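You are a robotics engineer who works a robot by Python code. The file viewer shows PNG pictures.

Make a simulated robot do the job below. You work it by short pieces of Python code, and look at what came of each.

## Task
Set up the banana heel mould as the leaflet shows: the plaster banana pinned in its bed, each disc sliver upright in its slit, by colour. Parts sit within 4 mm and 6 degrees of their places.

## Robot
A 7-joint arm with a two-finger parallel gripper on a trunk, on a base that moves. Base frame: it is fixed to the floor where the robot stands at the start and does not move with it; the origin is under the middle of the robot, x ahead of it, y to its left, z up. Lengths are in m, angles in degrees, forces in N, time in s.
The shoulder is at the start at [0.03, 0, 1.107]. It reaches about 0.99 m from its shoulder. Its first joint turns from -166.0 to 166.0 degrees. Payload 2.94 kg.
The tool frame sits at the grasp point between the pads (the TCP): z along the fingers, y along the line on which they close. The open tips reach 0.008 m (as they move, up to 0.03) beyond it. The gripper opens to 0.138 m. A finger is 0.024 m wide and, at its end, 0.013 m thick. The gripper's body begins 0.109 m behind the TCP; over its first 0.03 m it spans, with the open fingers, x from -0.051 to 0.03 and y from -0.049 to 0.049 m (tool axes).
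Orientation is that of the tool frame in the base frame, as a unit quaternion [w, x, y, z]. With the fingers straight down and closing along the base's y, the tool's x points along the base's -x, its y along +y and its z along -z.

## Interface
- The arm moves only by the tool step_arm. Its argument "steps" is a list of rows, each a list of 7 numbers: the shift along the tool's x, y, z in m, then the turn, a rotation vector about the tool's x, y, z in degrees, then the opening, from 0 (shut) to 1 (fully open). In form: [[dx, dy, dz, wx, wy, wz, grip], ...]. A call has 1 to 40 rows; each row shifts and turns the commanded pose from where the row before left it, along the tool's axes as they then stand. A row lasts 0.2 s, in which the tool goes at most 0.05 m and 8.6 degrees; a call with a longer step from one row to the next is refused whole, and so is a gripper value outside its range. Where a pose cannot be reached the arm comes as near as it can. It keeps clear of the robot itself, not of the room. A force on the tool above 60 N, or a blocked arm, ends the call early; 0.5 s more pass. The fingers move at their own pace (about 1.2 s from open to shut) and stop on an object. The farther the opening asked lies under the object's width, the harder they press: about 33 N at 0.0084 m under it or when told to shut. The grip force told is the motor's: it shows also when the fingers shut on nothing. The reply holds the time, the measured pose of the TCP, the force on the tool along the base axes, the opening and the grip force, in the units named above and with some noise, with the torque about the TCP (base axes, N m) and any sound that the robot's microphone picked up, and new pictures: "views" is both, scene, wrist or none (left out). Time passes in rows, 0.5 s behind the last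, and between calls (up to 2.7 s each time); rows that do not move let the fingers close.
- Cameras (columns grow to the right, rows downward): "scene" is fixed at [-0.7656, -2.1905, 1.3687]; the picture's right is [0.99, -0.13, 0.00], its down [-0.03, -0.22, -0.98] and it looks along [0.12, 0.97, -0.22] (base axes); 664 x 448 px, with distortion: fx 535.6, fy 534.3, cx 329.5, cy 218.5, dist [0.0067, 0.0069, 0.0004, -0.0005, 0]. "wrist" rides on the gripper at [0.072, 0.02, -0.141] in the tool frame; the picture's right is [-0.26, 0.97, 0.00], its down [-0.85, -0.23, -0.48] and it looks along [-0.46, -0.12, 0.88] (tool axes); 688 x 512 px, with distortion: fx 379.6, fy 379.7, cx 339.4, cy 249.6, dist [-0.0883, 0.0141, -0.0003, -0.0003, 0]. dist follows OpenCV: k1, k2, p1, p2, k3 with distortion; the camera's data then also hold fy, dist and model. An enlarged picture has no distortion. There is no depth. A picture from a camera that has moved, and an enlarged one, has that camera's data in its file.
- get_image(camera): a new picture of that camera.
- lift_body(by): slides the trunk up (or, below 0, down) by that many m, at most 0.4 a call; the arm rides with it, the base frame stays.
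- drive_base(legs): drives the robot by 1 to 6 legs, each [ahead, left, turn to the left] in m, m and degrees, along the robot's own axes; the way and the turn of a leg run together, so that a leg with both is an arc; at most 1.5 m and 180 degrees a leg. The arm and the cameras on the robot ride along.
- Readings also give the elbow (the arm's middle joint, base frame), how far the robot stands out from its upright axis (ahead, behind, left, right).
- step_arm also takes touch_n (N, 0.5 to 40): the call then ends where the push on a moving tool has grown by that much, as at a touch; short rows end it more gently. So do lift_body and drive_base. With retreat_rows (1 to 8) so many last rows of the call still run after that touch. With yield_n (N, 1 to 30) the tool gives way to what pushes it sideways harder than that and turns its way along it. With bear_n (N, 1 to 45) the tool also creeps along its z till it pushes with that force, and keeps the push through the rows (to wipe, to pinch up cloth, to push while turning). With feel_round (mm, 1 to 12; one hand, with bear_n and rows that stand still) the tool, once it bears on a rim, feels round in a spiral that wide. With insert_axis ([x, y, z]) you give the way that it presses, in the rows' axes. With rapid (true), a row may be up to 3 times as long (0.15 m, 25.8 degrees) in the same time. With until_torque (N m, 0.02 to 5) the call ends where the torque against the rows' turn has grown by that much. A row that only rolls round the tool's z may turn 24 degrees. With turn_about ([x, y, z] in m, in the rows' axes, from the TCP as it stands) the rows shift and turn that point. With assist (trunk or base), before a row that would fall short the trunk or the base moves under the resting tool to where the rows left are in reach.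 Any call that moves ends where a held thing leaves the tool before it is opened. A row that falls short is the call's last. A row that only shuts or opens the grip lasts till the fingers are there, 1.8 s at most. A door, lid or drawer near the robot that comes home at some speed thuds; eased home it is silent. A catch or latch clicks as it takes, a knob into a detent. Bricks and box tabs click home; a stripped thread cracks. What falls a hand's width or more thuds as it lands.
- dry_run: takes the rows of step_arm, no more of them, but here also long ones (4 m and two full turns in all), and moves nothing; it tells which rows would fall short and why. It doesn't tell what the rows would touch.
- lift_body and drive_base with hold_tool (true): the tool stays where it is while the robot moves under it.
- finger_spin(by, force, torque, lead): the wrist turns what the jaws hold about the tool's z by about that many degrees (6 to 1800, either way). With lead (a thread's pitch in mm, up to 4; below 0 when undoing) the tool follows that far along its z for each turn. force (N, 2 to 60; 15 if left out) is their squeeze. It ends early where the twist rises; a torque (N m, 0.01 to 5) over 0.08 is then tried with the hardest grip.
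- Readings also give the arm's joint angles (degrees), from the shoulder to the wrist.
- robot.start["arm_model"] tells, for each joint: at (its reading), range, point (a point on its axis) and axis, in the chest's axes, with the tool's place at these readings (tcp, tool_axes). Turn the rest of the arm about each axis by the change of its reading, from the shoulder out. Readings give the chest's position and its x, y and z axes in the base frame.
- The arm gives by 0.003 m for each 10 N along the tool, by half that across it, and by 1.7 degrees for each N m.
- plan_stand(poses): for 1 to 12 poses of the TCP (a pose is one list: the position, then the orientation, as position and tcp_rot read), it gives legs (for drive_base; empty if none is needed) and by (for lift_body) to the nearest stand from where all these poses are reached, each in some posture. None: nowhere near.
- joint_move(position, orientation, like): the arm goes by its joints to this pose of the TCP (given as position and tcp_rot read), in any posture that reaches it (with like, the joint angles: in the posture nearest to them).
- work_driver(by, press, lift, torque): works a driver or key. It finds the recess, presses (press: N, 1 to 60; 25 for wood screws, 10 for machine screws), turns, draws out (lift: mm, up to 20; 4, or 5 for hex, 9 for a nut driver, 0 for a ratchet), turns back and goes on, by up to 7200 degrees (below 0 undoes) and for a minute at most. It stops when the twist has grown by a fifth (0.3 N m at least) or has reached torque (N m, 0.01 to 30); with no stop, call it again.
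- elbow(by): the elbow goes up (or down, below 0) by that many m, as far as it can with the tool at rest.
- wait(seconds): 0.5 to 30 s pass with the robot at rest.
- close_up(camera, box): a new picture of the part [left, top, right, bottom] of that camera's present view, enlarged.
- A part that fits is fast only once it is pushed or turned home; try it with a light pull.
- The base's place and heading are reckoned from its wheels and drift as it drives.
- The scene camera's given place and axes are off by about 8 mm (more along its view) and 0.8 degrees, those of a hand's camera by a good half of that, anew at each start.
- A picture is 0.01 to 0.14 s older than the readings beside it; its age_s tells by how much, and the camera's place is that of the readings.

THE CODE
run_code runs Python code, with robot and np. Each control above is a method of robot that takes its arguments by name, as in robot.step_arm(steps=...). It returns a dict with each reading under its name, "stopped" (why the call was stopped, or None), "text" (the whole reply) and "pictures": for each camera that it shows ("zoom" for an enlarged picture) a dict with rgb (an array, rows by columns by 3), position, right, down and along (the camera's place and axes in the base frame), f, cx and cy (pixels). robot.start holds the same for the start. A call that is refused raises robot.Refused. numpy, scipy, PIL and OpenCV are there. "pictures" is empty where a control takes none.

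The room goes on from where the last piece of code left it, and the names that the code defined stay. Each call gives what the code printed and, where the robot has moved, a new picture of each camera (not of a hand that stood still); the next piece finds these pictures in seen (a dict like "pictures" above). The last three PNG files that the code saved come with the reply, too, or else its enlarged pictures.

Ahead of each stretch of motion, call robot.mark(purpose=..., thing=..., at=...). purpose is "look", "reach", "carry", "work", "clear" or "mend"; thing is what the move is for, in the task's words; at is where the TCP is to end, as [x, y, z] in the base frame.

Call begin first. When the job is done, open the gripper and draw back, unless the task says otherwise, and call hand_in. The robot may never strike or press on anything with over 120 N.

Request:
begin()

```text
The code runs in /workdir/runs/start0.
time_s: 0.0
position: [0.1969, -0.2785, 1.1058]
tcp_rot: [0.001, 0.0, 1.0, 0.0]
ft_force: [-0.1, 0.5, -0.2]
ft_torque: [-0.02, -0.03, 0.01]
width: 0.1377
grip_force: 0.1
joint angles: [60.9, -7.9, 1.7, 118.3, 0.2, 69.6, -59.4]
elbow: [0.0247, 0.016, 1.4688]
trunk travel left (down, up): [-0.327, 0.127]
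robot x, y, heading: [-0.0016, 0.0014, 0.1]
stands out: [0.283, 0.283, 0.283, 0.371]
chest position: [0.0013, -0.001, 1.1068]
chest axes: [[1.0, 0.0, 0.0], [0.0, 1.0, 0.0], [0.0, 0.0, 1.0]]
at 0 s; pictures: scene, wrist
```

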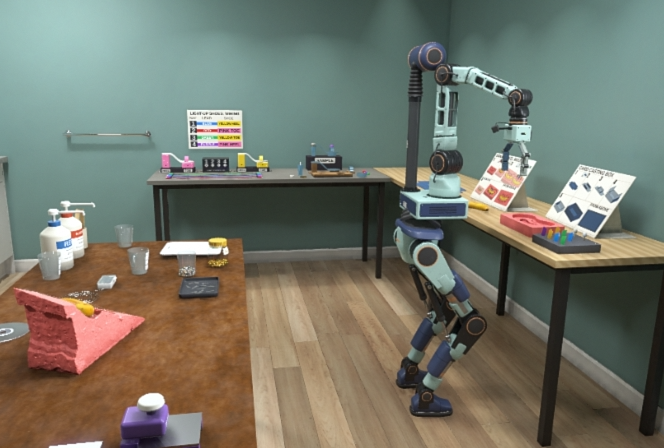

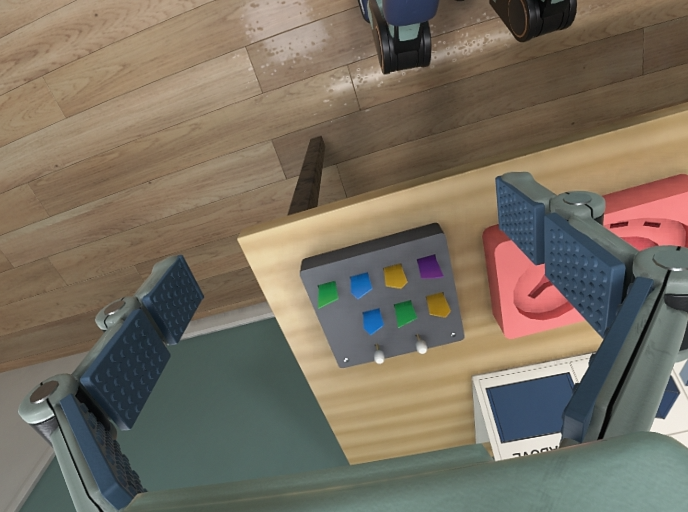

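```python
from PIL import Image
print(robot.start.keys())
print(robot.start['arm_model'])
for k,v in robot.start['pictures'].items():
    print(k,{a:b for a,b in v.items() if a!='rgb'})
r=robot.close_up(camera='scene',box=[440,130,664,281])
Image.fromarray(r['pictures']['zoom']['rgb']).save('a.png')
r=robot.close_up(camera='scene',box=[460,145,560,220])
Image.fromarray(r['pictures']['zoom']['rgb']).save('b.png')
r=robot.close_up(camera='scene',box=[540,160,650,245])
Image.fromarray(r['pictures']['zoom']['rgb']).save('c.png')
print(r['text'])
```

```text
dict_keys(['stopped', 'text', 'time_s', 'position', 'tcp_rot', 'ft_force', 'ft_torque', 'width', 'grip_force', 'joint angles', 'elbow', 'trunk travel left (down, up)', 'robot x, y, heading', 'stands out', 'chest position', 'chest axes', 'pictures', 'arm_model'])
{'at': [60.94, -7.93, 1.69, 118.31, 0.24, 69.6, -59.35], 'range': [[-164.0, 164.0], [-84.0, 118.0], [-147.0, 147.0], [2.0, 147.0], [-164.0, 164.0], [-115.0, 115.0], [-172.0, 172.0]], 'point': [[0.03, 0.0, -0.14], [0.03, 0.0, 0.0], [0.0228, 0.013, 0.107], [0.0232, 0.0143, 0.3613], [0.0829, -0.0862, 0.3543], [0.1966, -0.2781, 0.2714], [0.1966, -0.2781, 0.2014]], 'axis': [[0.0, 0.0, -1.0], [0.8741, 0.4857, 0.0], [-0.067, 0.1206, 0.9904], [0.8596, 0.511, -0.0041], [0.4778, -0.8065, -0.3483], [0.8603, 0.5097, -0.0001], [0.0001, -0.0003, -1.0]], 'slides': [False, False, False, False, False, False, False], 'tcp': [0.1967, -0.2782, -0.0006], 'tool_axes': [[-1.0, 0.0, -0.0001], [0.0, 1.0, -0.0003], [0.0001, -0.0003, -1.0]]}
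scene {'position': array([-0.7656, -2.1905,  1.3687]), 'right': array([ 0.9921, -0.1253,  0.    ]), 'down': array([-0.0277, -0.2192, -0.9753]), 'along': array([ 0.1222,  0.9676, -0.2209]), 'f': 535.6, 'cx': 329.5, 'cy': 218.5, 'fy': 534.3, 'dist': array([ 0.0067,  0.0069,  0.0004, -0.0005,  0.    ]), 'model': 'radial', 'age_s': 0.026}
wrist {'position': array([ 0.1243, -0.2587,  1.248 ]), 'right': array([0.263 , 0.9648, 0.001 ]), 'down': array([ 0.8488, -0.2318,  0.475 ]), 'along': array([ 0.4586, -0.124 , -0.88  ]), 'f': 379.6, 'cx': 339.4, 'cy': 249.6, 'fy': 379.7, 'dist': array([-0.0883,  0.0141, -0.0003, -0.0003,  0.    ]), 'model': 'radial', 'age_s': 0.034}
5.25 times; it has an f, cx and cy of its own
at 0 s; pictures: a.png, b.png, c.png
```

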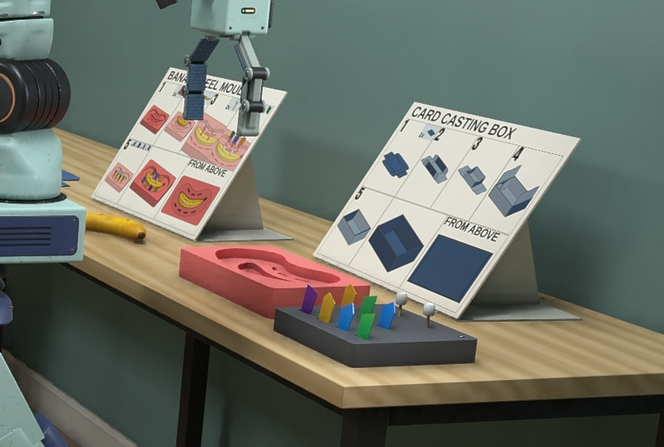

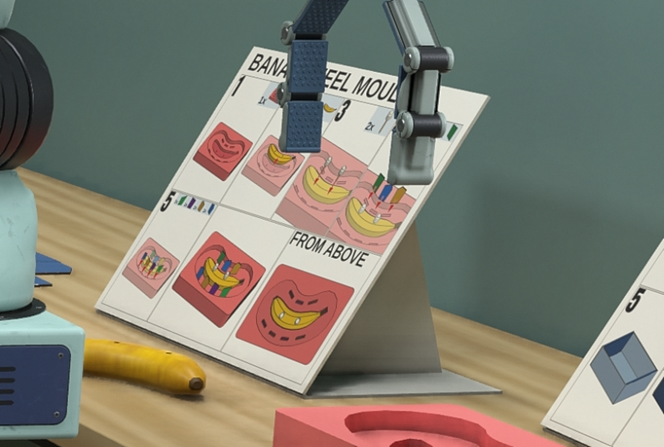

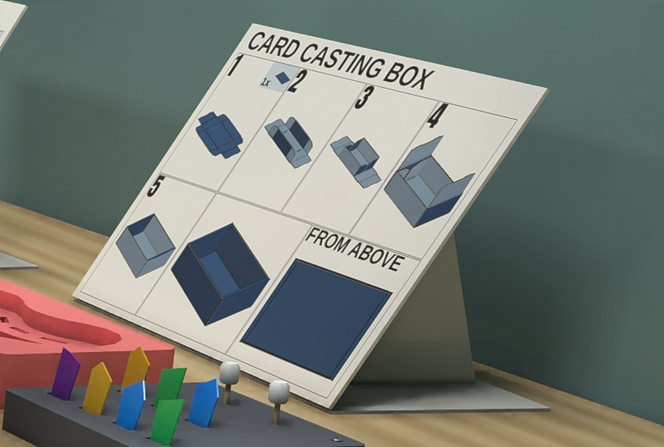

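```python
def zoom(cam,box,name,up=1):
    r=robot.close_up(camera=cam,box=box)
    p=r['pictures']['zoom']
    im=Image.fromarray(p['rgb'])
    if up!=1: im=im.resize((int(im.width*up),int(im.height*up)),Image.LANCZOS)
    im.save(name)
    return p
z1=zoom('scene',[470,150,540,215],'a.png',2)
z2=zoom('wrist',[280,190,500,390],'b.png',1.5)
z3=zoom('wrist',[470,160,688,350],'c.png',1.5)
print({a:b for a,b in z1.items() if a!='rgb'},z1['rgb'].shape)
```

```text
{'position': array([-0.7656, -2.1905,  1.3687]), 'right': array([ 0.9921, -0.1253,  0.    ]), 'down': array([-0.0277, -0.2192, -0.9753]), 'along': array([ 0.1222,  0.9676, -0.2209]), 'f': 3675.0, 'cx': -871.8, 'cy': 471.1, 'age_s': 0.026} (447, 664, 3)
at 0 s; pictures: a.png, b.png, c.png
```

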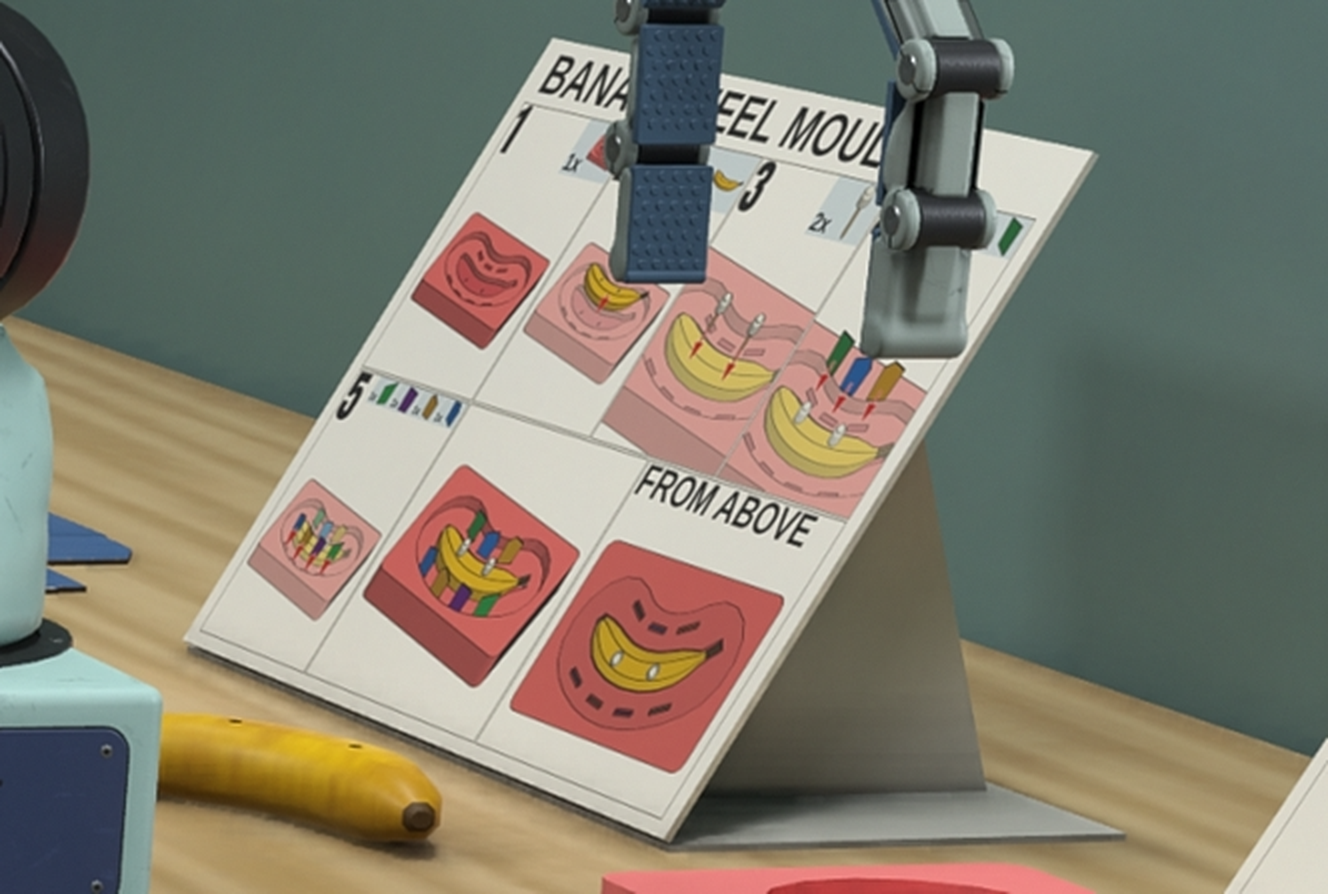

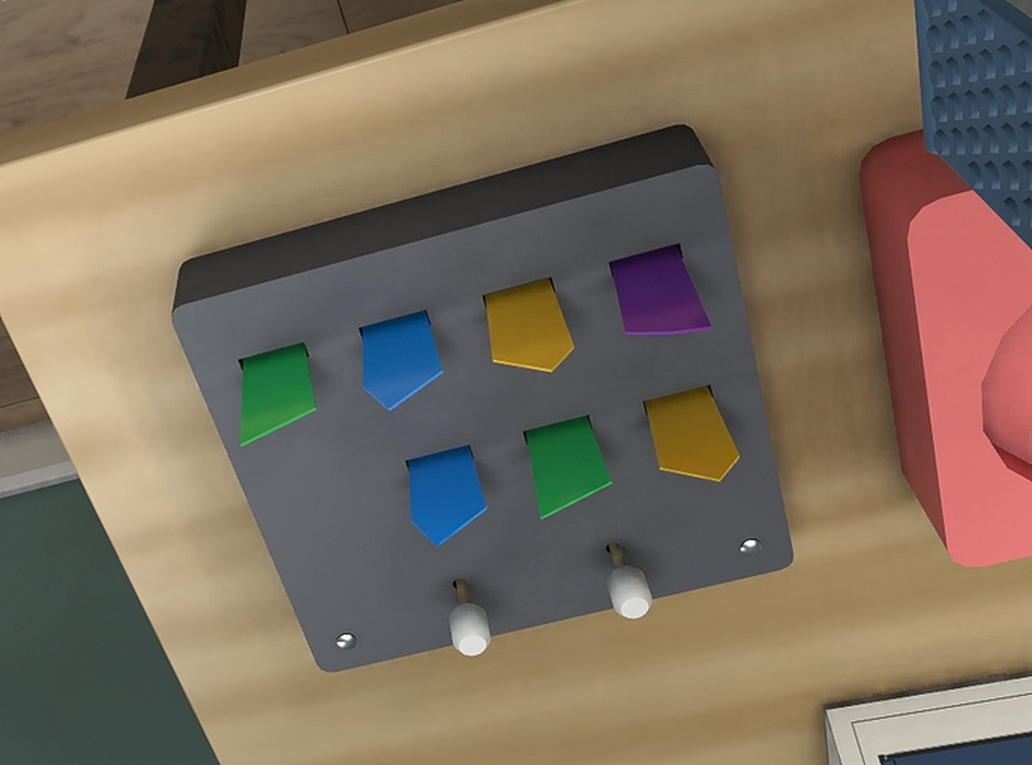

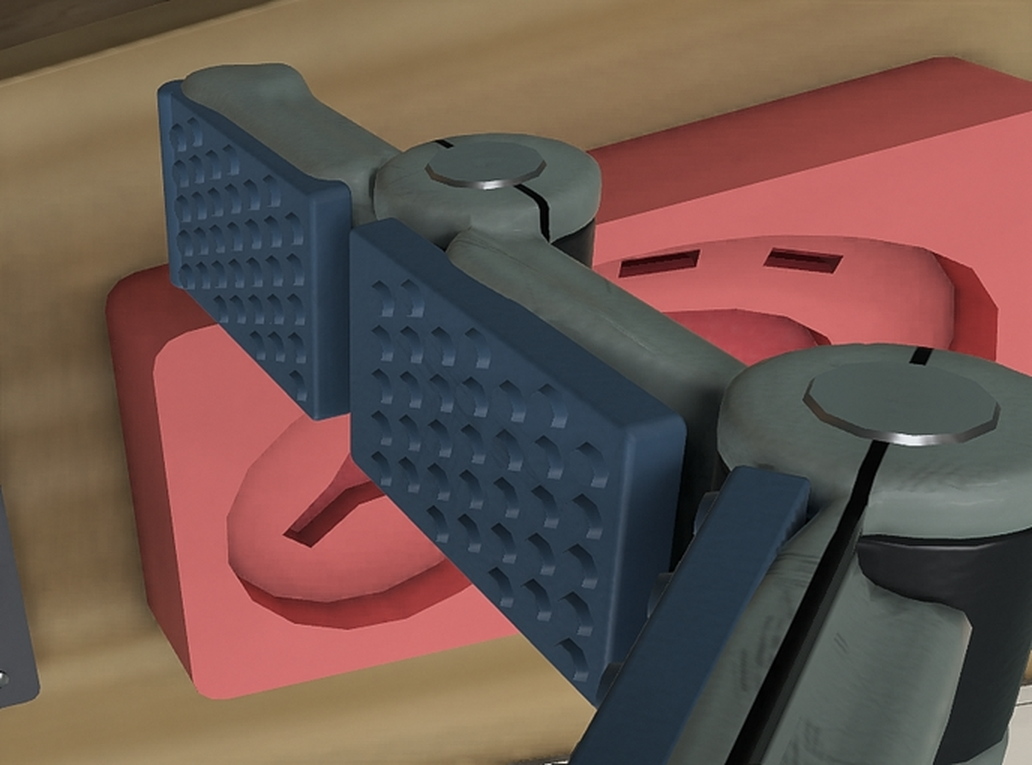

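```python
import cv2
from scipy.spatial.transform import Rotation as Rot
np.set_printoptions(precision=4,suppress=True,linewidth=150)
def ray(p,u,v):
    f=p['f']; fy=p.get('fy',f)
    if p.get('dist') is not None:
        K=np.array([[f,0,p['cx']],[0,fy,p['cy']],[0,0,1.]])
        x,y=cv2.undistortPointsIter(np.array([[[u,v]]],float),K,np.array(p['dist'],float),None,None,(3,100,1e-10))[0,0]
    else:
        x=(u-p['cx'])/f;y=(v-p['cy'])/fy
    d=x*np.array(p['right'])+y*np.array(p['down'])+np.array(p['along'])
    return np.array(p['position'],float),d/np.linalg.norm(d)
def onz(p,u,v,z):
    o,d=ray(p,u,v); return o+d*(z-o[2])/d[2]
def tri(*obs):
    A=np.zeros((3,3));b=np.zeros(3);rs=[]
    for p,u,v in obs:
        o,d=ray(p,u,v);M=np.eye(3)-np.outer(d,d);A+=M;b+=M@o;rs.append((o,M))
    X=np.linalg.solve(A,b)
    return X,np.array([np.linalg.norm(M@(X-o)) for o,M in rs])
def proj(p,X):
    X=np.atleast_2d(X)-p['position']
    c=np.stack([X@p['right'],X@p['down'],X@p['along']],1)
    x=c[:,0]/c[:,2];y=c[:,1]/c[:,2]
    if p.get('dist') is not None:
        k1,k2,p1,p2,k3=p['dist'];r2=x*x+y*y;s=1+k1*r2+k2*r2*r2+k3*r2**3
        x,y=x*s+2*p1*x*y+p2*(r2+2*x*x),y*s+p1*(r2+2*y*y)+2*p2*x*y
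    return np.stack([x*p['f']+p['cx'],y*p.get('fy',p['f'])+p['cy']],1)
S0=robot.start['pictures']['scene'];W0=robot.start['pictures']['wrist']
print('table corner',tri((S0,555.7,261.4),(W0,238,237)))
zs=zoom('scene',[520,205,610,265],'a.png',2)
zs2=zoom('scene',[490,195,580,255],'b.png',2)
zs3=zoom('scene',[410,165,510,230],'c.png',2)
```

```text
table corner (array([ 0.2955, -0.4438,  0.7908]), array([0.0122, 0.0122]))
at 0 s; pictures: a.png, b.png, c.png
```

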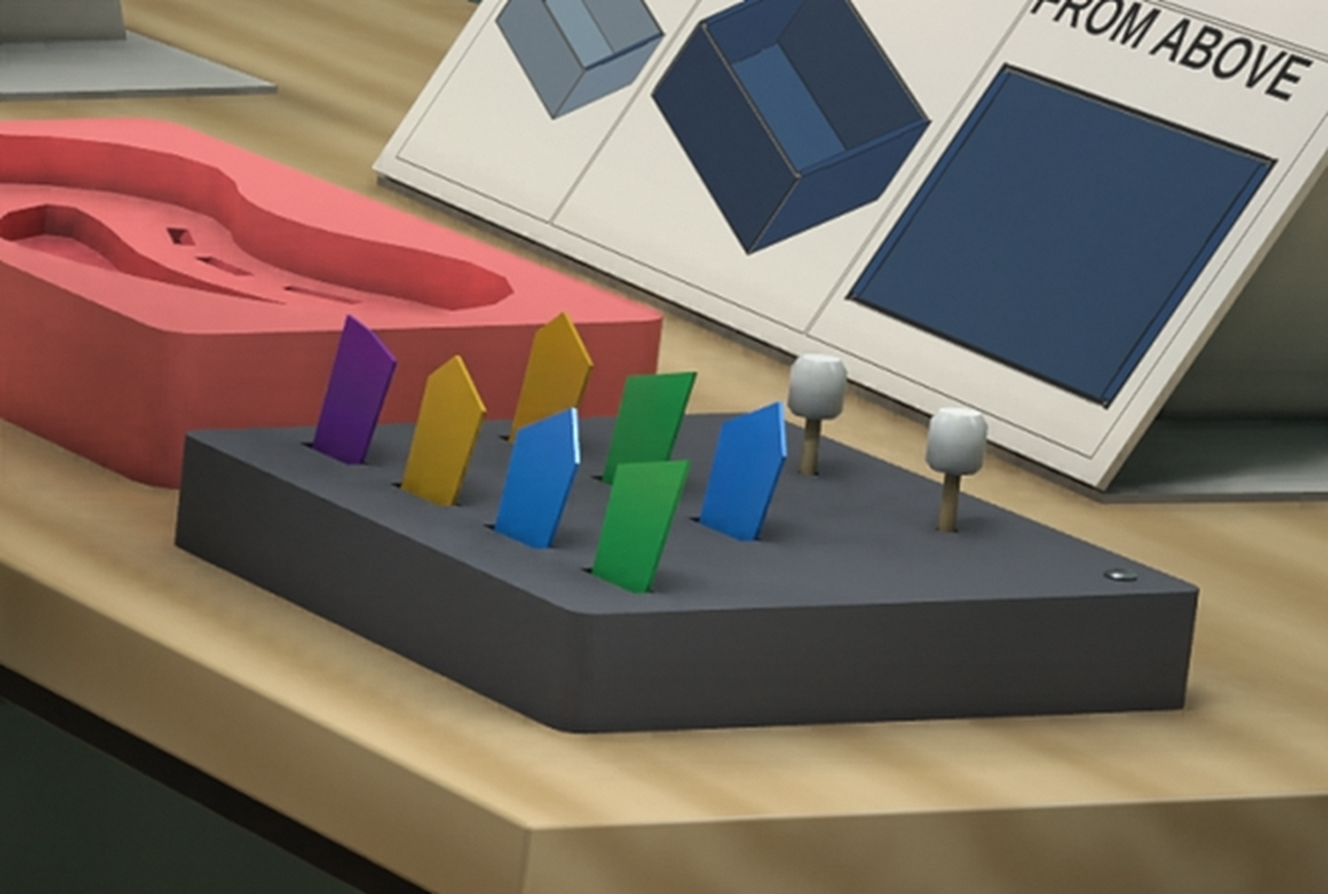

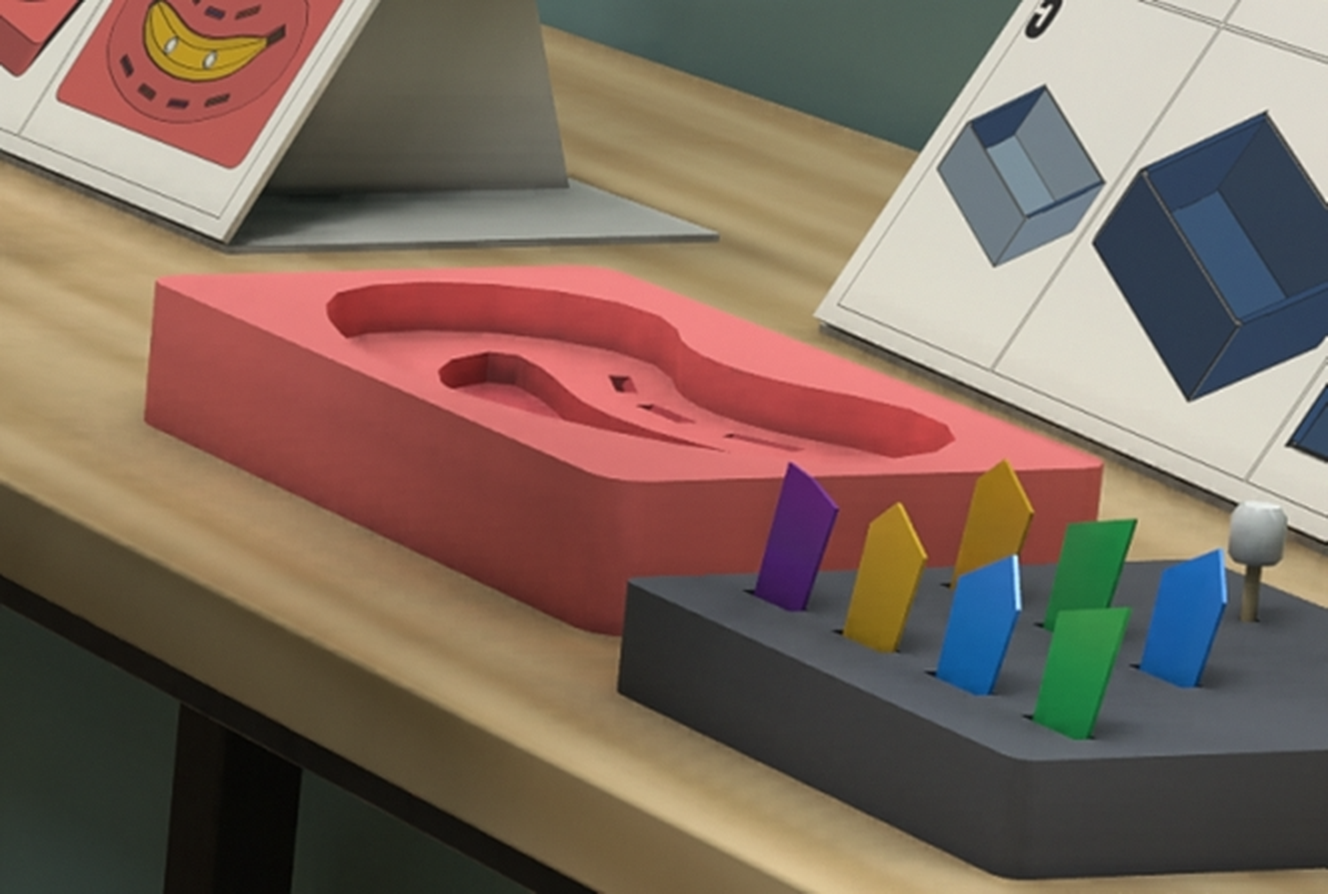

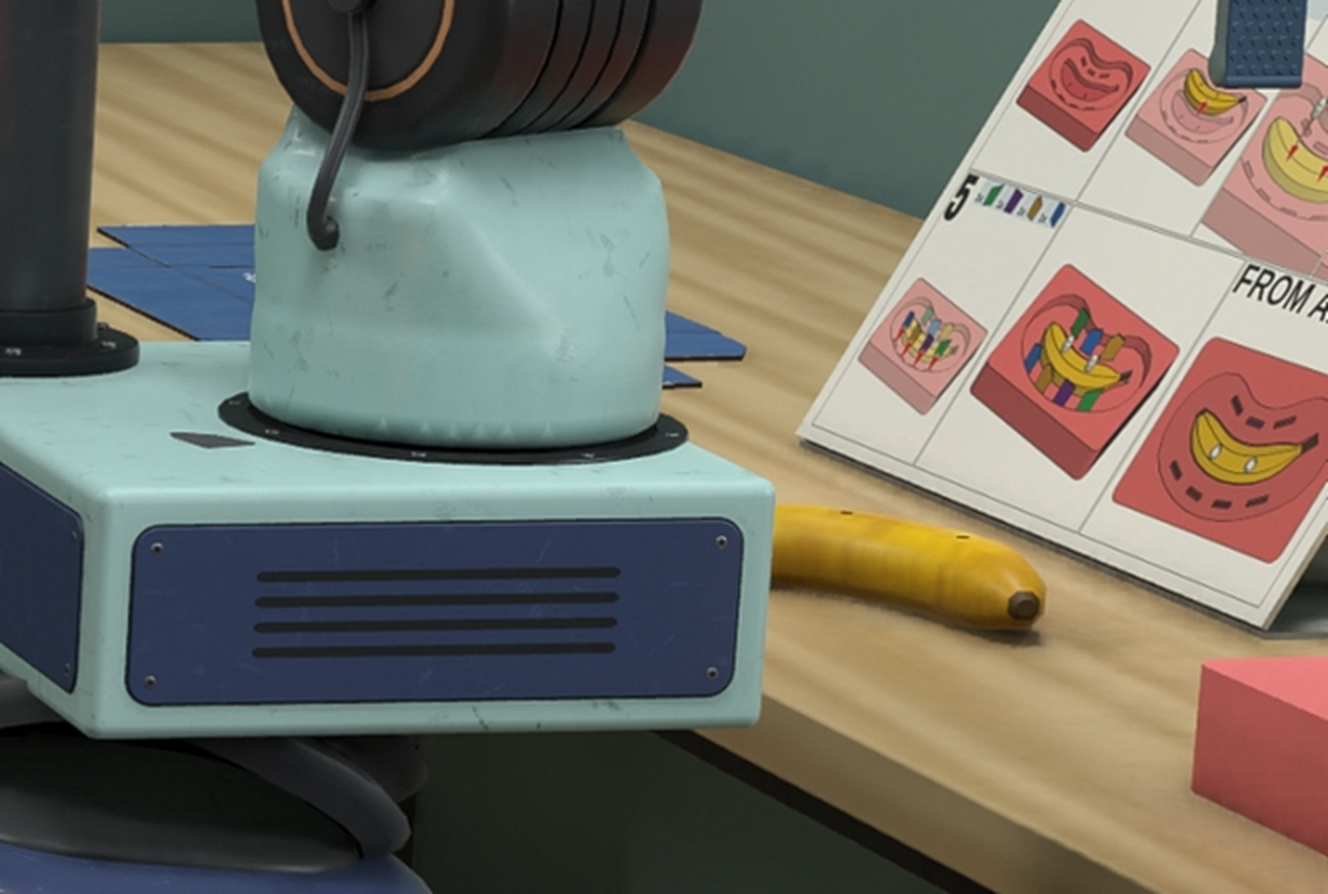

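```python
def U(u,v,s): return ((u+0.5)/s-0.5,(v+0.5)/s-0.5)
m={'P':((349,315),(710,327)),'G1':((688,461),(241,445)),'Y1':((458,355),(552,372)),'B1':((574,408),(390,409)),'Y2':((564,312),(720,481)),'G2':((695,373),(542,518)),'B2':((780,402),(438,545)),'pin1':((818,357),(634,606)),'pin2':((957,411),(473,644)),'screw':((1120,574),(346,641))}
for k,(a,b) in m.items():
    print(k,tri((zs,*U(*a,2)),(z2,*U(*b,1.5))))
print(proj(S0,robot.start['position']))
print(proj(z1,np.array(robot.start['position'])+[[0,0.069,-0.008],[0,-0.069,-0.008]])*2)
for zt in [0.78,0.80]:
    print(zt,'banana tip',onz(zs3,*U(1022,606,2),zt+0.015),'holes',onz(zs3,*U(962,537,2),zt+0.03),onz(zs3,*U(846,513,2),zt+0.03))
    print('leaflet',onz(zs3,*U(800,440,2),zt),onz(zs3,*U(1265,632,2),zt))
    print('mould',onz(zs2,*U(146,420,2),zt),onz(zs2,*U(610,635,2),zt), 'corner',onz(zs,*U(528,828,2),zt))
    print('leaflet2',onz(zs,*U(378,180,2),zt),onz(zs,*U(1100,492,2),zt))
```

```text
P (array([ 0.3769, -0.1983,  0.8636]), array([0.0141, 0.0141]))
G1 (array([ 0.3827, -0.3546,  0.8634]), array([0.0135, 0.0135]))
Y1 (array([ 0.3794, -0.2498,  0.8653]), array([0.014, 0.014]))
B1 (array([ 0.3811, -0.3036,  0.8642]), array([0.0135, 0.0135]))
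Y2 (array([ 0.4359, -0.2042,  0.8658]), array([0.0147, 0.0147]))
G2 (array([ 0.4381, -0.2646,  0.8635]), array([0.0142, 0.0142]))
B2 (array([ 0.4397, -0.3014,  0.8648]), array([0.0139, 0.0139]))
pin1 (array([ 0.4875, -0.2411,  0.8614]), array([0.0144, 0.0144]))
pin2 (array([ 0.4905, -0.3001,  0.8613]), array([0.0143, 0.0143]))
screw (array([ 0.5071, -0.3513,  0.8301]), array([0.0142, 0.0142]))
[[518.7047 168.5531]]
[[736.5307 251.9112]
 [970.2482 318.2947]]
0.78 banana tip [0.3973 0.4332 0.795 ] holes [0.3986 0.4976 0.81  ] [0.3717 0.5518 0.81  ]
leaflet [0.4789 0.868  0.78  ] [0.5028 0.4413 0.78  ]
mould [0.3568 0.1856 0.78  ] [ 0.3727 -0.0909  0.78  ] corner [ 0.2996 -0.4159  0.78  ]
leaflet2 [0.6443 0.2874 0.78  ] [ 0.6382 -0.1293  0.78  ]
0.8 banana tip [0.3567 0.3417 0.815 ] holes [0.3569 0.4014 0.83  ] [0.331  0.4536 0.83  ]
leaflet [0.4366 0.7641 0.8   ] [0.4597 0.3519 0.8   ]
mould [0.3187 0.1049 0.8   ] [ 0.334  -0.1622  0.8   ] corner [ 0.2634 -0.4761  0.8   ]
leaflet2 [0.5964 0.2032 0.8   ] [ 0.5905 -0.1994  0.8   ]
at 0 s; pictures: none, as the robot has not moved
```

```python
def corr(p,rv,dp=np.zeros(3)):
    q=dict(p);M=np.stack([p['right'],p['down'],p['along']],1)@Rot.from_rotvec(rv).as_matrix()
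    q['right'],q['down'],q['along']=M.T;q['position']=p['position']+dp;return q
rv=np.array([14/3675,35/3675,0])
print(proj(corr(z1,rv),np.array(robot.start['position'])+[[0,0.069,-0.008],[0,-0.069,-0.008],[0,-0.082,-0.008]])*2)
for k,(a,b) in m.items():
    print(k,tri((corr(zs,rv),*U(*a,2)),(z2,*U(*b,1.5))))
c3=corr(zs3,rv);c2=corr(zs2,rv);c1=corr(zs,rv)
for zt in [0.79,0.80]:
    print(zt,'banana tip',onz(c3,*U(1022,606,2),zt+0.015),'holes',onz(c3,*U(962,537,2),zt+0.03),onz(c3,*U(846,513,2),zt+0.03))
    print('leaflet',onz(c3,*U(800,440,2),zt),onz(c3,*U(1265,632,2),zt))
    print('mould',onz(c2,*U(146,420,2),zt),onz(c2,*U(610,635,2),zt), 'corner',onz(c1,*U(528,828,2),zt),onz(W0,238,237,zt))
    print('leaflet2',onz(c1,*U(378,180,2),zt),onz(c1,*U(1100,492,2),zt),onz(W0,472,377,zt))
    print('mould w',onz(z3,*U(110,285,1.5),zt),onz(z3,*U(950,57,1.5),zt))
```

```text
[[657.9565 282.2828]
 [890.1406 348.5961]
 [913.6465 355.3095]]
P (array([ 0.3881, -0.2017,  0.867 ]), array([0.0023, 0.0023]))
G1 (array([ 0.3938, -0.3589,  0.8658]), array([0.0026, 0.0026]))
Y1 (array([ 0.3908, -0.2533,  0.8682]), array([0.0024, 0.0024]))
B1 (array([ 0.3924, -0.3074,  0.8669]), array([0.0022, 0.0022]))
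Y2 (array([ 0.4489, -0.2069,  0.8679]), array([0.0029, 0.0029]))
G2 (array([ 0.451 , -0.2679,  0.8654]), array([0.0029, 0.0029]))
B2 (array([ 0.4524, -0.3051,  0.8665]), array([0.0028, 0.0028]))
pin1 (array([ 0.5018, -0.2438,  0.8627]), array([0.003, 0.003]))
pin2 (array([ 0.5044, -0.3036,  0.8625]), array([0.0033, 0.0033]))
screw (array([ 0.5205, -0.3554,  0.8313]), array([0.0034, 0.0034]))
0.79 banana tip [0.4278 0.4346 0.805 ] holes [0.4303 0.5006 0.82  ] [0.4041 0.556  0.82  ]
leaflet [0.5176 0.8794 0.79  ] [0.5344 0.4429 0.79  ]
mould [0.3828 0.1823 0.79  ] [ 0.3943 -0.0984  0.79  ] corner [ 0.3156 -0.4269  0.79  ] [ 0.3081 -0.4507  0.79  ]
leaflet2 [0.6746 0.2863 0.79  ] [ 0.6609 -0.1374  0.79  ] [ 0.6633 -0.1687  0.79  ]
mould w [ 0.3848 -0.1275  0.79  ] [0.3736 0.1485 0.79  ]
0.8 banana tip [0.4066 0.388  0.815 ] holes [0.4085 0.4516 0.83  ] [0.3827 0.5059 0.83  ]
leaflet [0.4954 0.8264 0.8   ] [0.5119 0.3974 0.8   ]
mould [0.363  0.1413 0.8   ] [ 0.3742 -0.1346  0.8   ] corner [ 0.2969 -0.4574  0.8   ] [ 0.3041 -0.4465  0.8   ]
leaflet2 [0.6497 0.2435 0.8   ] [ 0.6362 -0.1729  0.8   ] [ 0.6515 -0.1706  0.8   ]
mould w [ 0.3791 -0.1304  0.8   ] [0.3681 0.1396 0.8   ]
at 0 s; pictures: none, as the robot has not moved
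```

```python
from scipy.interpolate import PchipInterpolator, CubicSpline
import pickle
WMAX=0.138
def q2R(q): return Rot.from_quat([q[1],q[2],q[3],q[0]]).as_matrix()
def R2q(R):
    q=Rot.from_matrix(R).as_quat(); return [q[3],q[0],q[1],q[2]]
RD=np.diag([-1.,1,-1])
def Rz(a): return Rot.from_euler('z',a,degrees=True).as_matrix()
def Ryaw(a): return Rz(a)@RD
def yawof(R): 
    M=R@RD.T; return np.degrees(np.arctan2(M[1,0]-M[0,1],M[0,0]+M[1,1]))
class St: pass
st=St(); st.r=robot.start; st.p=np.array(robot.start['position']); st.R=q2R(robot.start['tcp_rot']); st.g=1.0
st.cp=st.p.copy(); st.cR=st.R.copy()
def upd(r):
    st.r=r; st.p=np.array(r['position']); st.R=q2R(r['tcp_rot'])
def brief(r=None):
    r=r or st.r
    R=q2R(r['tcp_rot'])
    print('t',r['time_s'],'pos',r['position'],'yaw %.2f'%yawof(R),'z',R[:,2],'F',r['ft_force'],'T',r['ft_torque'],'w',r['width'],'gf',r['grip_force'],'stop',r['stopped'])
    print('   q',r['joint angles'],'chest',r['chest position'])
def poses2rows(poses,p0,R0):
    rows=[];p,R=p0,R0
    for P,Q,g in poses:
        rows.append([*(R.T@(P-p)),*np.degrees(Rot.from_matrix(R.T@Q).as_rotvec()),float(np.clip(g,0,1))]);p,R=P,Q
    return [[float(x) for x in r] for r in rows]
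def split(R,ref):
    y=yawof(R); y=ref+(y-ref+180)%360-180
    return y,Rot.from_matrix(R@Ryaw(y).T).as_rotvec()
def plan(wps,v=0.04,w=7.5,acc=0.35,p0=None,R0=None,g0=None):
    """wps: (pos, yaw or (yaw,tiltvec), width). smooth monotone spline, eased at both ends"""
    p0=st.cp if p0 is None else p0; R0=st.cR if R0 is None else R0; g0=st.g if g0 is None else g0
    y0,t0=split(R0,0)
    K=[[*p0,y0,*np.degrees(t0),g0]]
    for P,Y,Wd in wps:
        y,t=(Y,np.zeros(3)) if np.isscalar(Y) else Y
        K.append([*P,y,*np.degrees(t),K[-1][7] if Wd is None else Wd/WMAX])
    K=np.array(K,float)
    def cost(D): return np.maximum(np.linalg.norm(D[:,:3],axis=1)/v,np.linalg.norm(D[:,3:7],axis=1)/w)
    s=np.r_[0,np.cumsum(np.maximum(cost(np.diff(K,axis=0)),1e-3)**0.75)]
    f=PchipInterpolator(s,K);ss=np.linspace(0,s[-1],600);D=f(ss)
    L=np.r_[0,np.cumsum(cost(np.diff(D,axis=0))+1e-9)]
    n=1
    while True:
        sp=np.minimum(1,np.minimum(np.arange(1,n+1),np.arange(n,0,-1))*acc)
        if sp.sum()>=L[-1]: break
        n+=1
    T=f(np.interp(np.cumsum(sp)/sp.sum()*L[-1],L,ss))
    return [(k[:3],Rot.from_rotvec(np.radians(k[4:7])).as_matrix()@Ryaw(k[3]),k[7]) for k in T]
def run(poses,**kw):
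    rows=poses2rows(poses,st.cp,st.cR)
    r=robot.step_arm(steps=rows,**kw);upd(r)
    st.g=float(poses[-1][2])
    if r['stopped'] or 'bear_n' in kw or 'yield_n' in kw: st.cp=st.p.copy();st.cR=st.R.copy()
    else: st.cp=np.array(poses[-1][0]);st.cR=poses[-1][1]
    brief(r); print('   rows',len(rows),'err mm',(st.p-poses[-1][0])*1000)
    return r
def go(wps,v=0.04,w=7.5,acc=0.35,**kw): return run(plan(wps,v,w,acc),**kw)
V={}
def mosaic(name,k=3):
    """undistorted k-times picture of the wrist view, from enlargements (robot stands)"""
    r=robot.get_image(camera='wrist');b=r['pictures']['wrist']
    F=b['f']*k;Wd,H=int(760*k),int(560*k);cx,cy=Wd/2,H/2
    acc=np.zeros((H,Wd,3),np.float32);wt=np.zeros((H,Wd),np.float32);P=[]
    bw,bh=688/k,512/k;n=k+1
    for i in range(n):
        for j in range(n):
            l=(688-bw)*i/(n-1);t=(512-bh)*j/(n-1)
            p=robot.close_up(camera='wrist',box=[int(l),int(t),int(l+bw),int(t+bh)])['pictures']['zoom']
            s=F/p['f'];M=np.array([[s,0,cx-s*p['cx']],[0,s,cy-s*p['cy']]])
            h,w_=p['rgb'].shape[:2]
            m_=np.outer(np.minimum(np.arange(h),np.arange(h)[::-1]).clip(0,30),np.minimum(np.arange(w_),np.arange(w_)[::-1]).clip(0,30)).astype(np.float32)
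            mw=cv2.warpAffine(m_,M,(Wd,H));acc+=cv2.warpAffine(p['rgb'].astype(np.float32),M,(Wd,H),flags=cv2.INTER_CUBIC)*mw[...,None];wt+=mw
            P.append(np.r_[p['position'],p['right'],p['down'],p['along']])
    P=np.array(P);Pm=P.mean(0)
    q=dict(rgb=(acc/np.maximum(wt,1e-6)[...,None]).clip(0,255).astype(np.uint8),position=Pm[:3],right=Pm[3:6],down=Pm[6:9],along=Pm[9:],f=F,cx=cx,cy=cy,tp=st.p.copy(),tR=st.R.copy(),width=st.r['width'])
    V[name]=q; print('mosaic',name,'pose spread',P.std(0)[:3],P.std(0)[3:].max(),list(r.keys()) if len(V)==1 else '')
    return q
import time
t=time.time();mosaic('start');print(time.time()-t)
robot.mark(purpose='reach',thing='plaster banana',at=[0.39,0.48,0.84])
r=go([([0.39,-0.01,1.02],0,None)])
q=mosaic('mould0');Image.fromarray(q['rgb']).resize((1520,1120),Image.LANCZOS).save('a.png')
```

```text
mosaic start pose spread [0. 0. 0.] 3.3306690738754696e-16 ['stopped', 'text', 'taken', 'pictures']
13.190211772918701
t 0.3 pos [0.1969, -0.2785, 1.1058] yaw 0.00 z [ 0.002  0.    -1.   ] F [-0.4, 0.5, 0.6] T [0.02, -0.01, 0.02] w 0.1377 gf 0.1 stop None
   q [60.9, -7.9, 1.7, 118.3, 0.2, 69.6, -59.3] chest [0.0013, -0.001, 1.1068]
   rows 11 err mm [-193.1 -268.5   85.8]
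mosaic mould0 pose spread [0. 0. 0.] 3.3306690738754696e-16
at 0 s; pictures: scene, wrist, a.png
```

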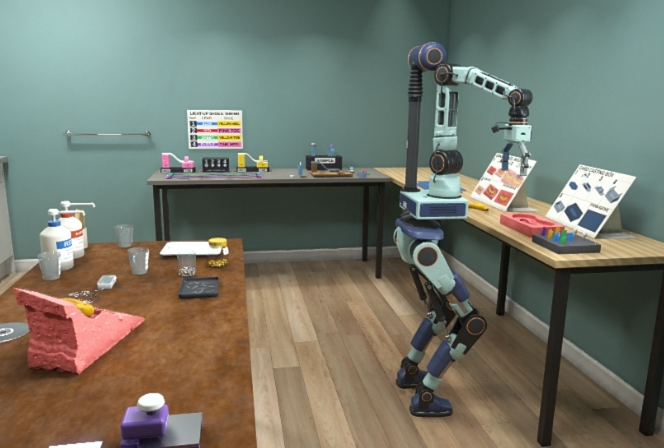

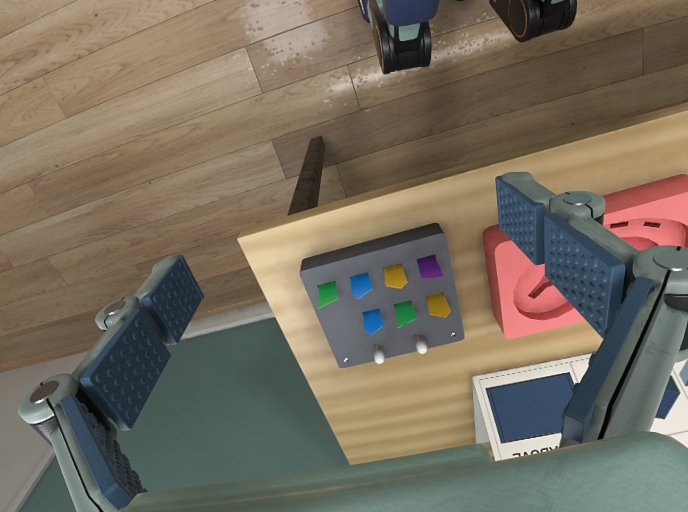

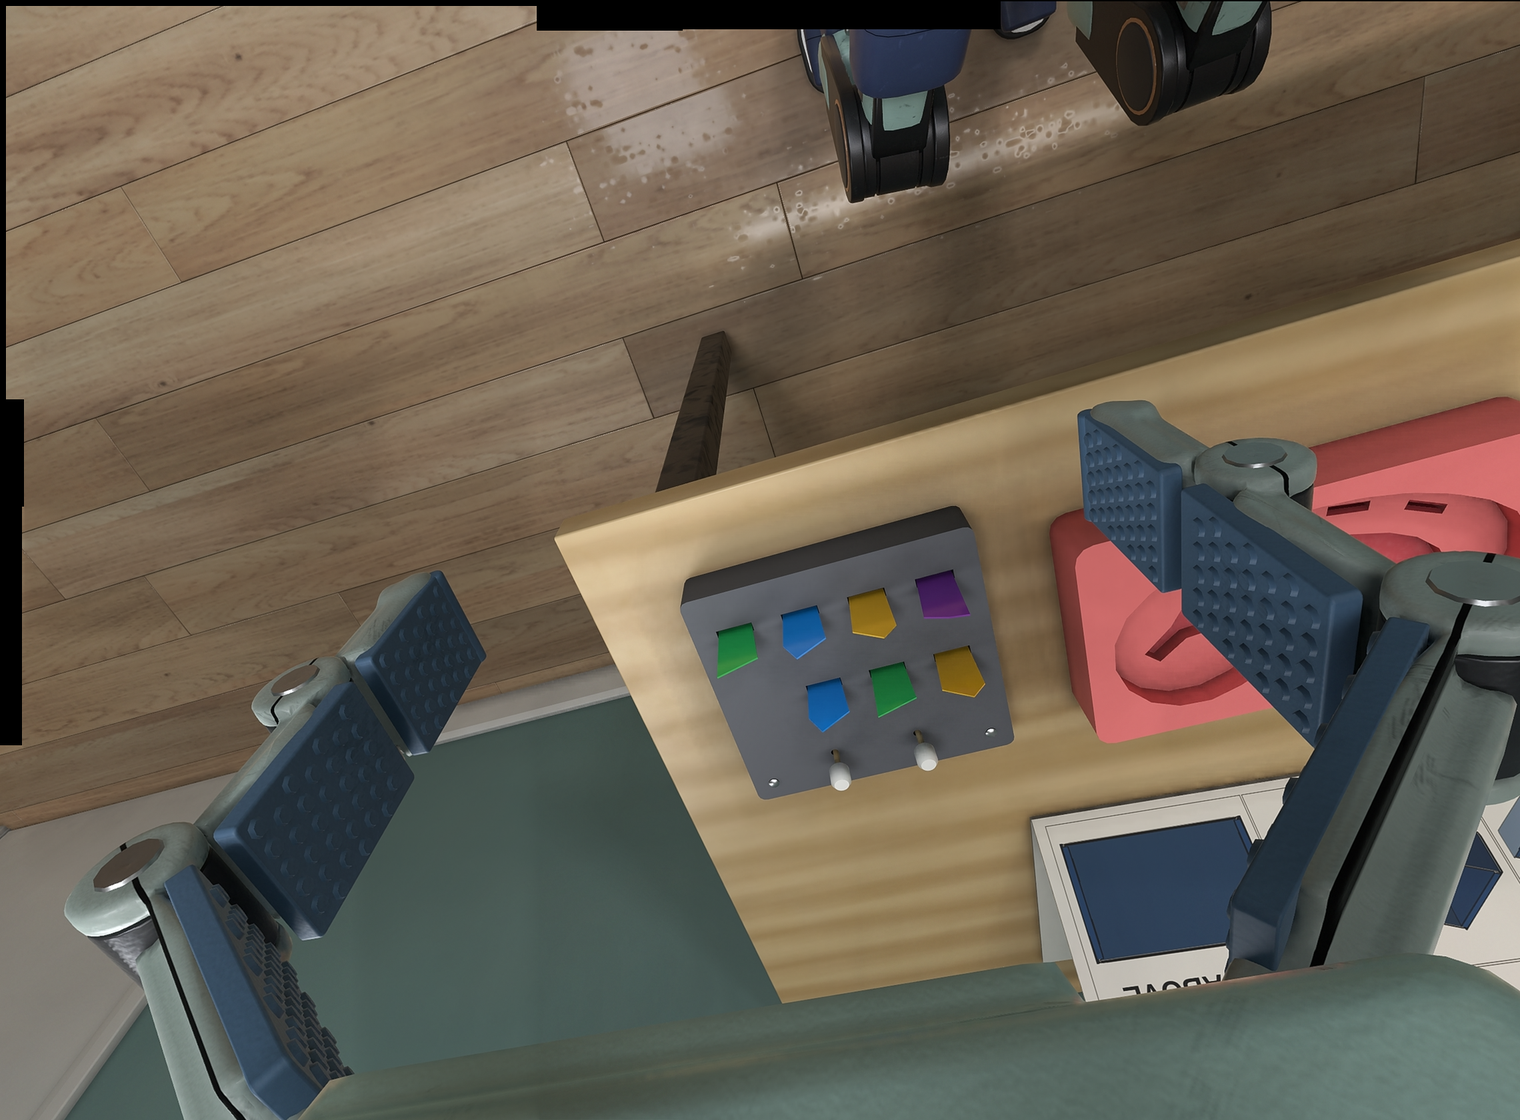

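```python
print(r['text'])
st.cp=st.p.copy();st.cR=st.R.copy()
ps=plan([([0.39,-0.01,1.02],0,None)])
rows=poses2rows(ps,st.cp,st.cR);print(np.array(rows))
print(robot.dry_run(steps=rows)['text'])
```

```text
time_s: 0.3
position: [0.1969, -0.2785, 1.1058]
tcp_rot: [0.001, 0.0, 1.0, 0.0]
ft_force: [-0.4, 0.5, 0.6]
ft_torque: [0.02, -0.01, 0.02]
width: 0.1377
grip_force: 0.1
joint angles: [60.9, -7.9, 1.7, 118.3, 0.2, 69.6, -59.3]
elbow: [0.0247, 0.016, 1.4688]
out of reach, approached as far as the arm can: row 1 (row 1: the arm would meet the robot's body; short by 0.014 m and 0.0 degrees)
joints allow a turn about the tool's z of: [10.0, -110.0]
trunk travel left (down, up): [-0.327, 0.127]
robot x, y, heading: [-0.0016, 0.0014, 0.1]
stands out: [0.283, 0.283, 0.283, 0.371]
chest position: [0.0013, -0.001, 1.1068]
chest axes: [[1.0, 0.0, 0.0], [0.0, 1.0, 0.0], [0.0, 0.0, 1.0]]
[[-0.0074  0.0103  0.0033  0.      0.0044  0.      1.    ]
 [-0.0148  0.0207  0.0066  0.      0.0088  0.      1.    ]
 [-0.0212  0.0295  0.0095  0.      0.0126  0.      1.    ]
 [-0.0212  0.0295  0.0095  0.      0.0126  0.      1.    ]
 [-0.0212  0.0295  0.0095  0.      0.0126  0.      1.    ]
 [-0.0212  0.0295  0.0095  0.      0.0126  0.      1.    ]
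 [-0.0212  0.0295  0.0094  0.      0.0126  0.      1.    ]
 [-0.0212  0.0295  0.0094  0.      0.0126  0.      1.    ]
 [-0.0212  0.0295  0.0094  0.      0.0126  0.      1.    ]
 [-0.0149  0.0207  0.0066  0.      0.0088  0.      1.    ]
 [-0.0074  0.0103  0.0033  0.      0.0044  0.      1.    ]]
would fall short: row 1, 2, 3, 4, 5, 6, 7, 8, 9, 10, 11 (row 1: the arm would meet the robot's body; short by 0.013 m and 0.0 degrees; another posture of the arm reaches the last pose; with assist the robot looks for a place from which the rows are in reach)
at 0 s; pictures: scene, wrist
```

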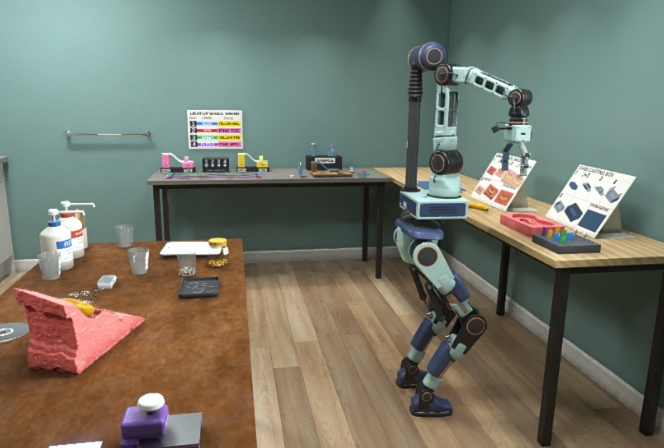

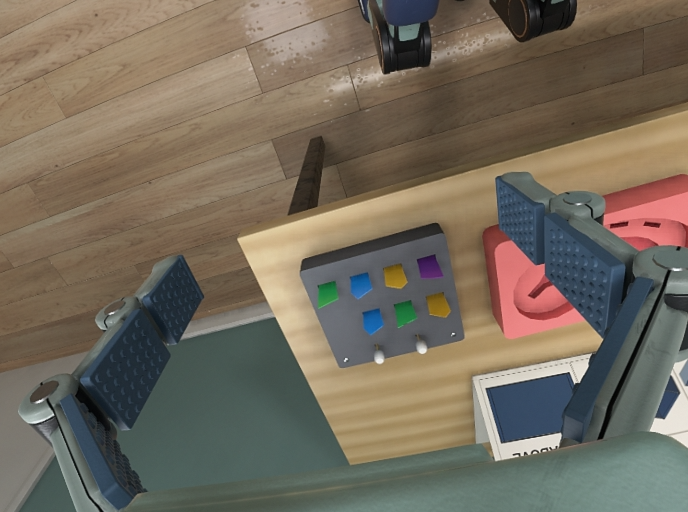

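```python
def dry(wps,**k):
    ps=plan(wps,**k)
    if len(ps)>40:
        idx=np.linspace(0,len(ps)-1,40).round().astype(int);ps=[ps[i] for i in idx]
    d=robot.dry_run(steps=poses2rows(ps,st.cp,st.cR));return d
for w_ in [[([0.30,-0.28,1.106],0,None)],[([0.30,-0.25,1.106],0,None)],[([0.34,-0.22,1.08],0,None),([0.40,-0.01,1.02],0,None)],[([0.36,-0.24,1.08],0,None),([0.43,-0.01,1.02],0,None)],
  [([0.36,-0.24,1.08],0,None),([0.43,-0.01,1.02],0,None),([0.40,0.25,1.02],-30,None),([0.38,0.48,0.98],-64,None),([0.39,0.48,0.84],-64,None)]]:
    d=dry(w_);print(d['text'])
print(d.keys())
```

```text
every row is in reach
every row is in reach
every row is in reach
every row is in reach
every row is in reach
dict_keys(['stopped', 'text', 'every row is in reach', 'pictures'])
at 0 s; pictures: scene, wrist
```

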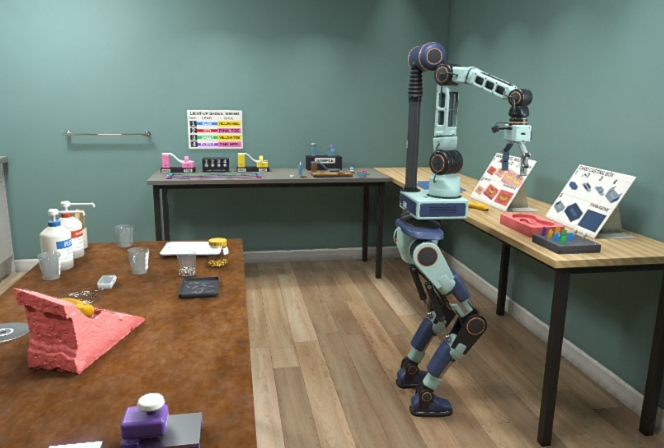

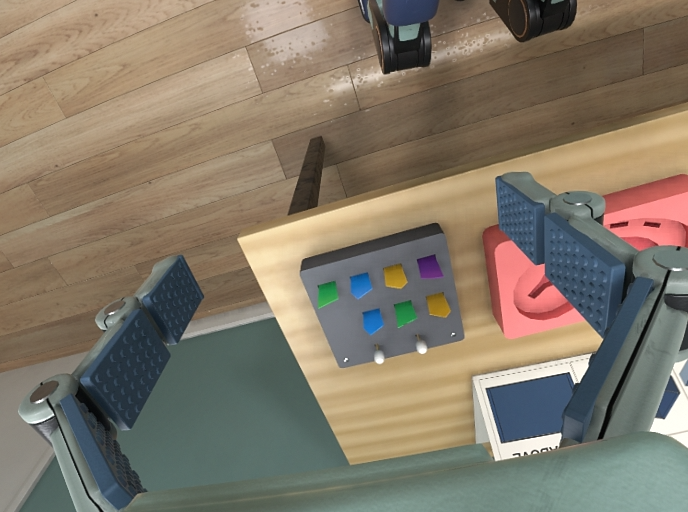

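```python
def run(poses,check=True,**kw):
    rows=poses2rows(poses,st.cp,st.cR)
    if check:
        d=robot.dry_run(steps=rows)
        if 'every row is in reach' not in d['text']:
            raise RuntimeError(d['text'])
    r=robot.step_arm(steps=rows,**kw);upd(r)
    st.g=float(poses[-1][2])
    extra=[l for l in r['text'].split('\n') if l.split(':')[0] not in ('time_s','position','tcp_rot','ft_force','ft_torque','width','grip_force','joint angles','elbow','trunk travel left (down, up)','robot x, y, heading','stands out','chest position','chest axes')]
    if r['stopped'] or 'bear_n' in kw or 'yield_n' in kw or 'out of reach' in r['text']: st.cp=st.p.copy();st.cR=st.R.copy()
    else: st.cp=np.array(poses[-1][0]);st.cR=poses[-1][1]
    brief(r); print('   rows',len(rows),'err mm',(st.p-poses[-1][0])*1000,extra)
    return r
robot.mark(purpose='reach',thing='plaster banana',at=[0.39,0.48,0.84])
r=go([([0.35,-0.21,1.07],0,None),([0.44,-0.01,1.0],0,None)])
q=mosaic('mould0');Image.fromarray(q['rgb']).resize((1520,1120),Image.LANCZOS).save('a.png')
SM=zoom('scene',[490,150,580,240],'b.png',2);SM['tp']=st.p.copy();SM['tR']=st.R.copy()
```

```text
t 3.3 pos [0.4379, -0.0103, 1.0015] yaw 0.00 z [ 0.    -0.004 -1.   ] F [0.0, 0.2, 0.6] T [0.01, 0.02, -0.02] w 0.1377 gf 0.0 stop None
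   q [24.0, 12.7, 25.4, 114.7, -6.9, 54.1, 5.0] chest [0.0013, -0.0009, 1.1068]
   rows 13 err mm [-2.1 -0.3  1.5] ["joints allow a turn about the tool's z of: [170.0, -230.0]"]
mosaic mould0 pose spread [0. 0. 0.] 3.3306690738754696e-16
at 3 s; pictures: scene, wrist, a.png, b.png
```

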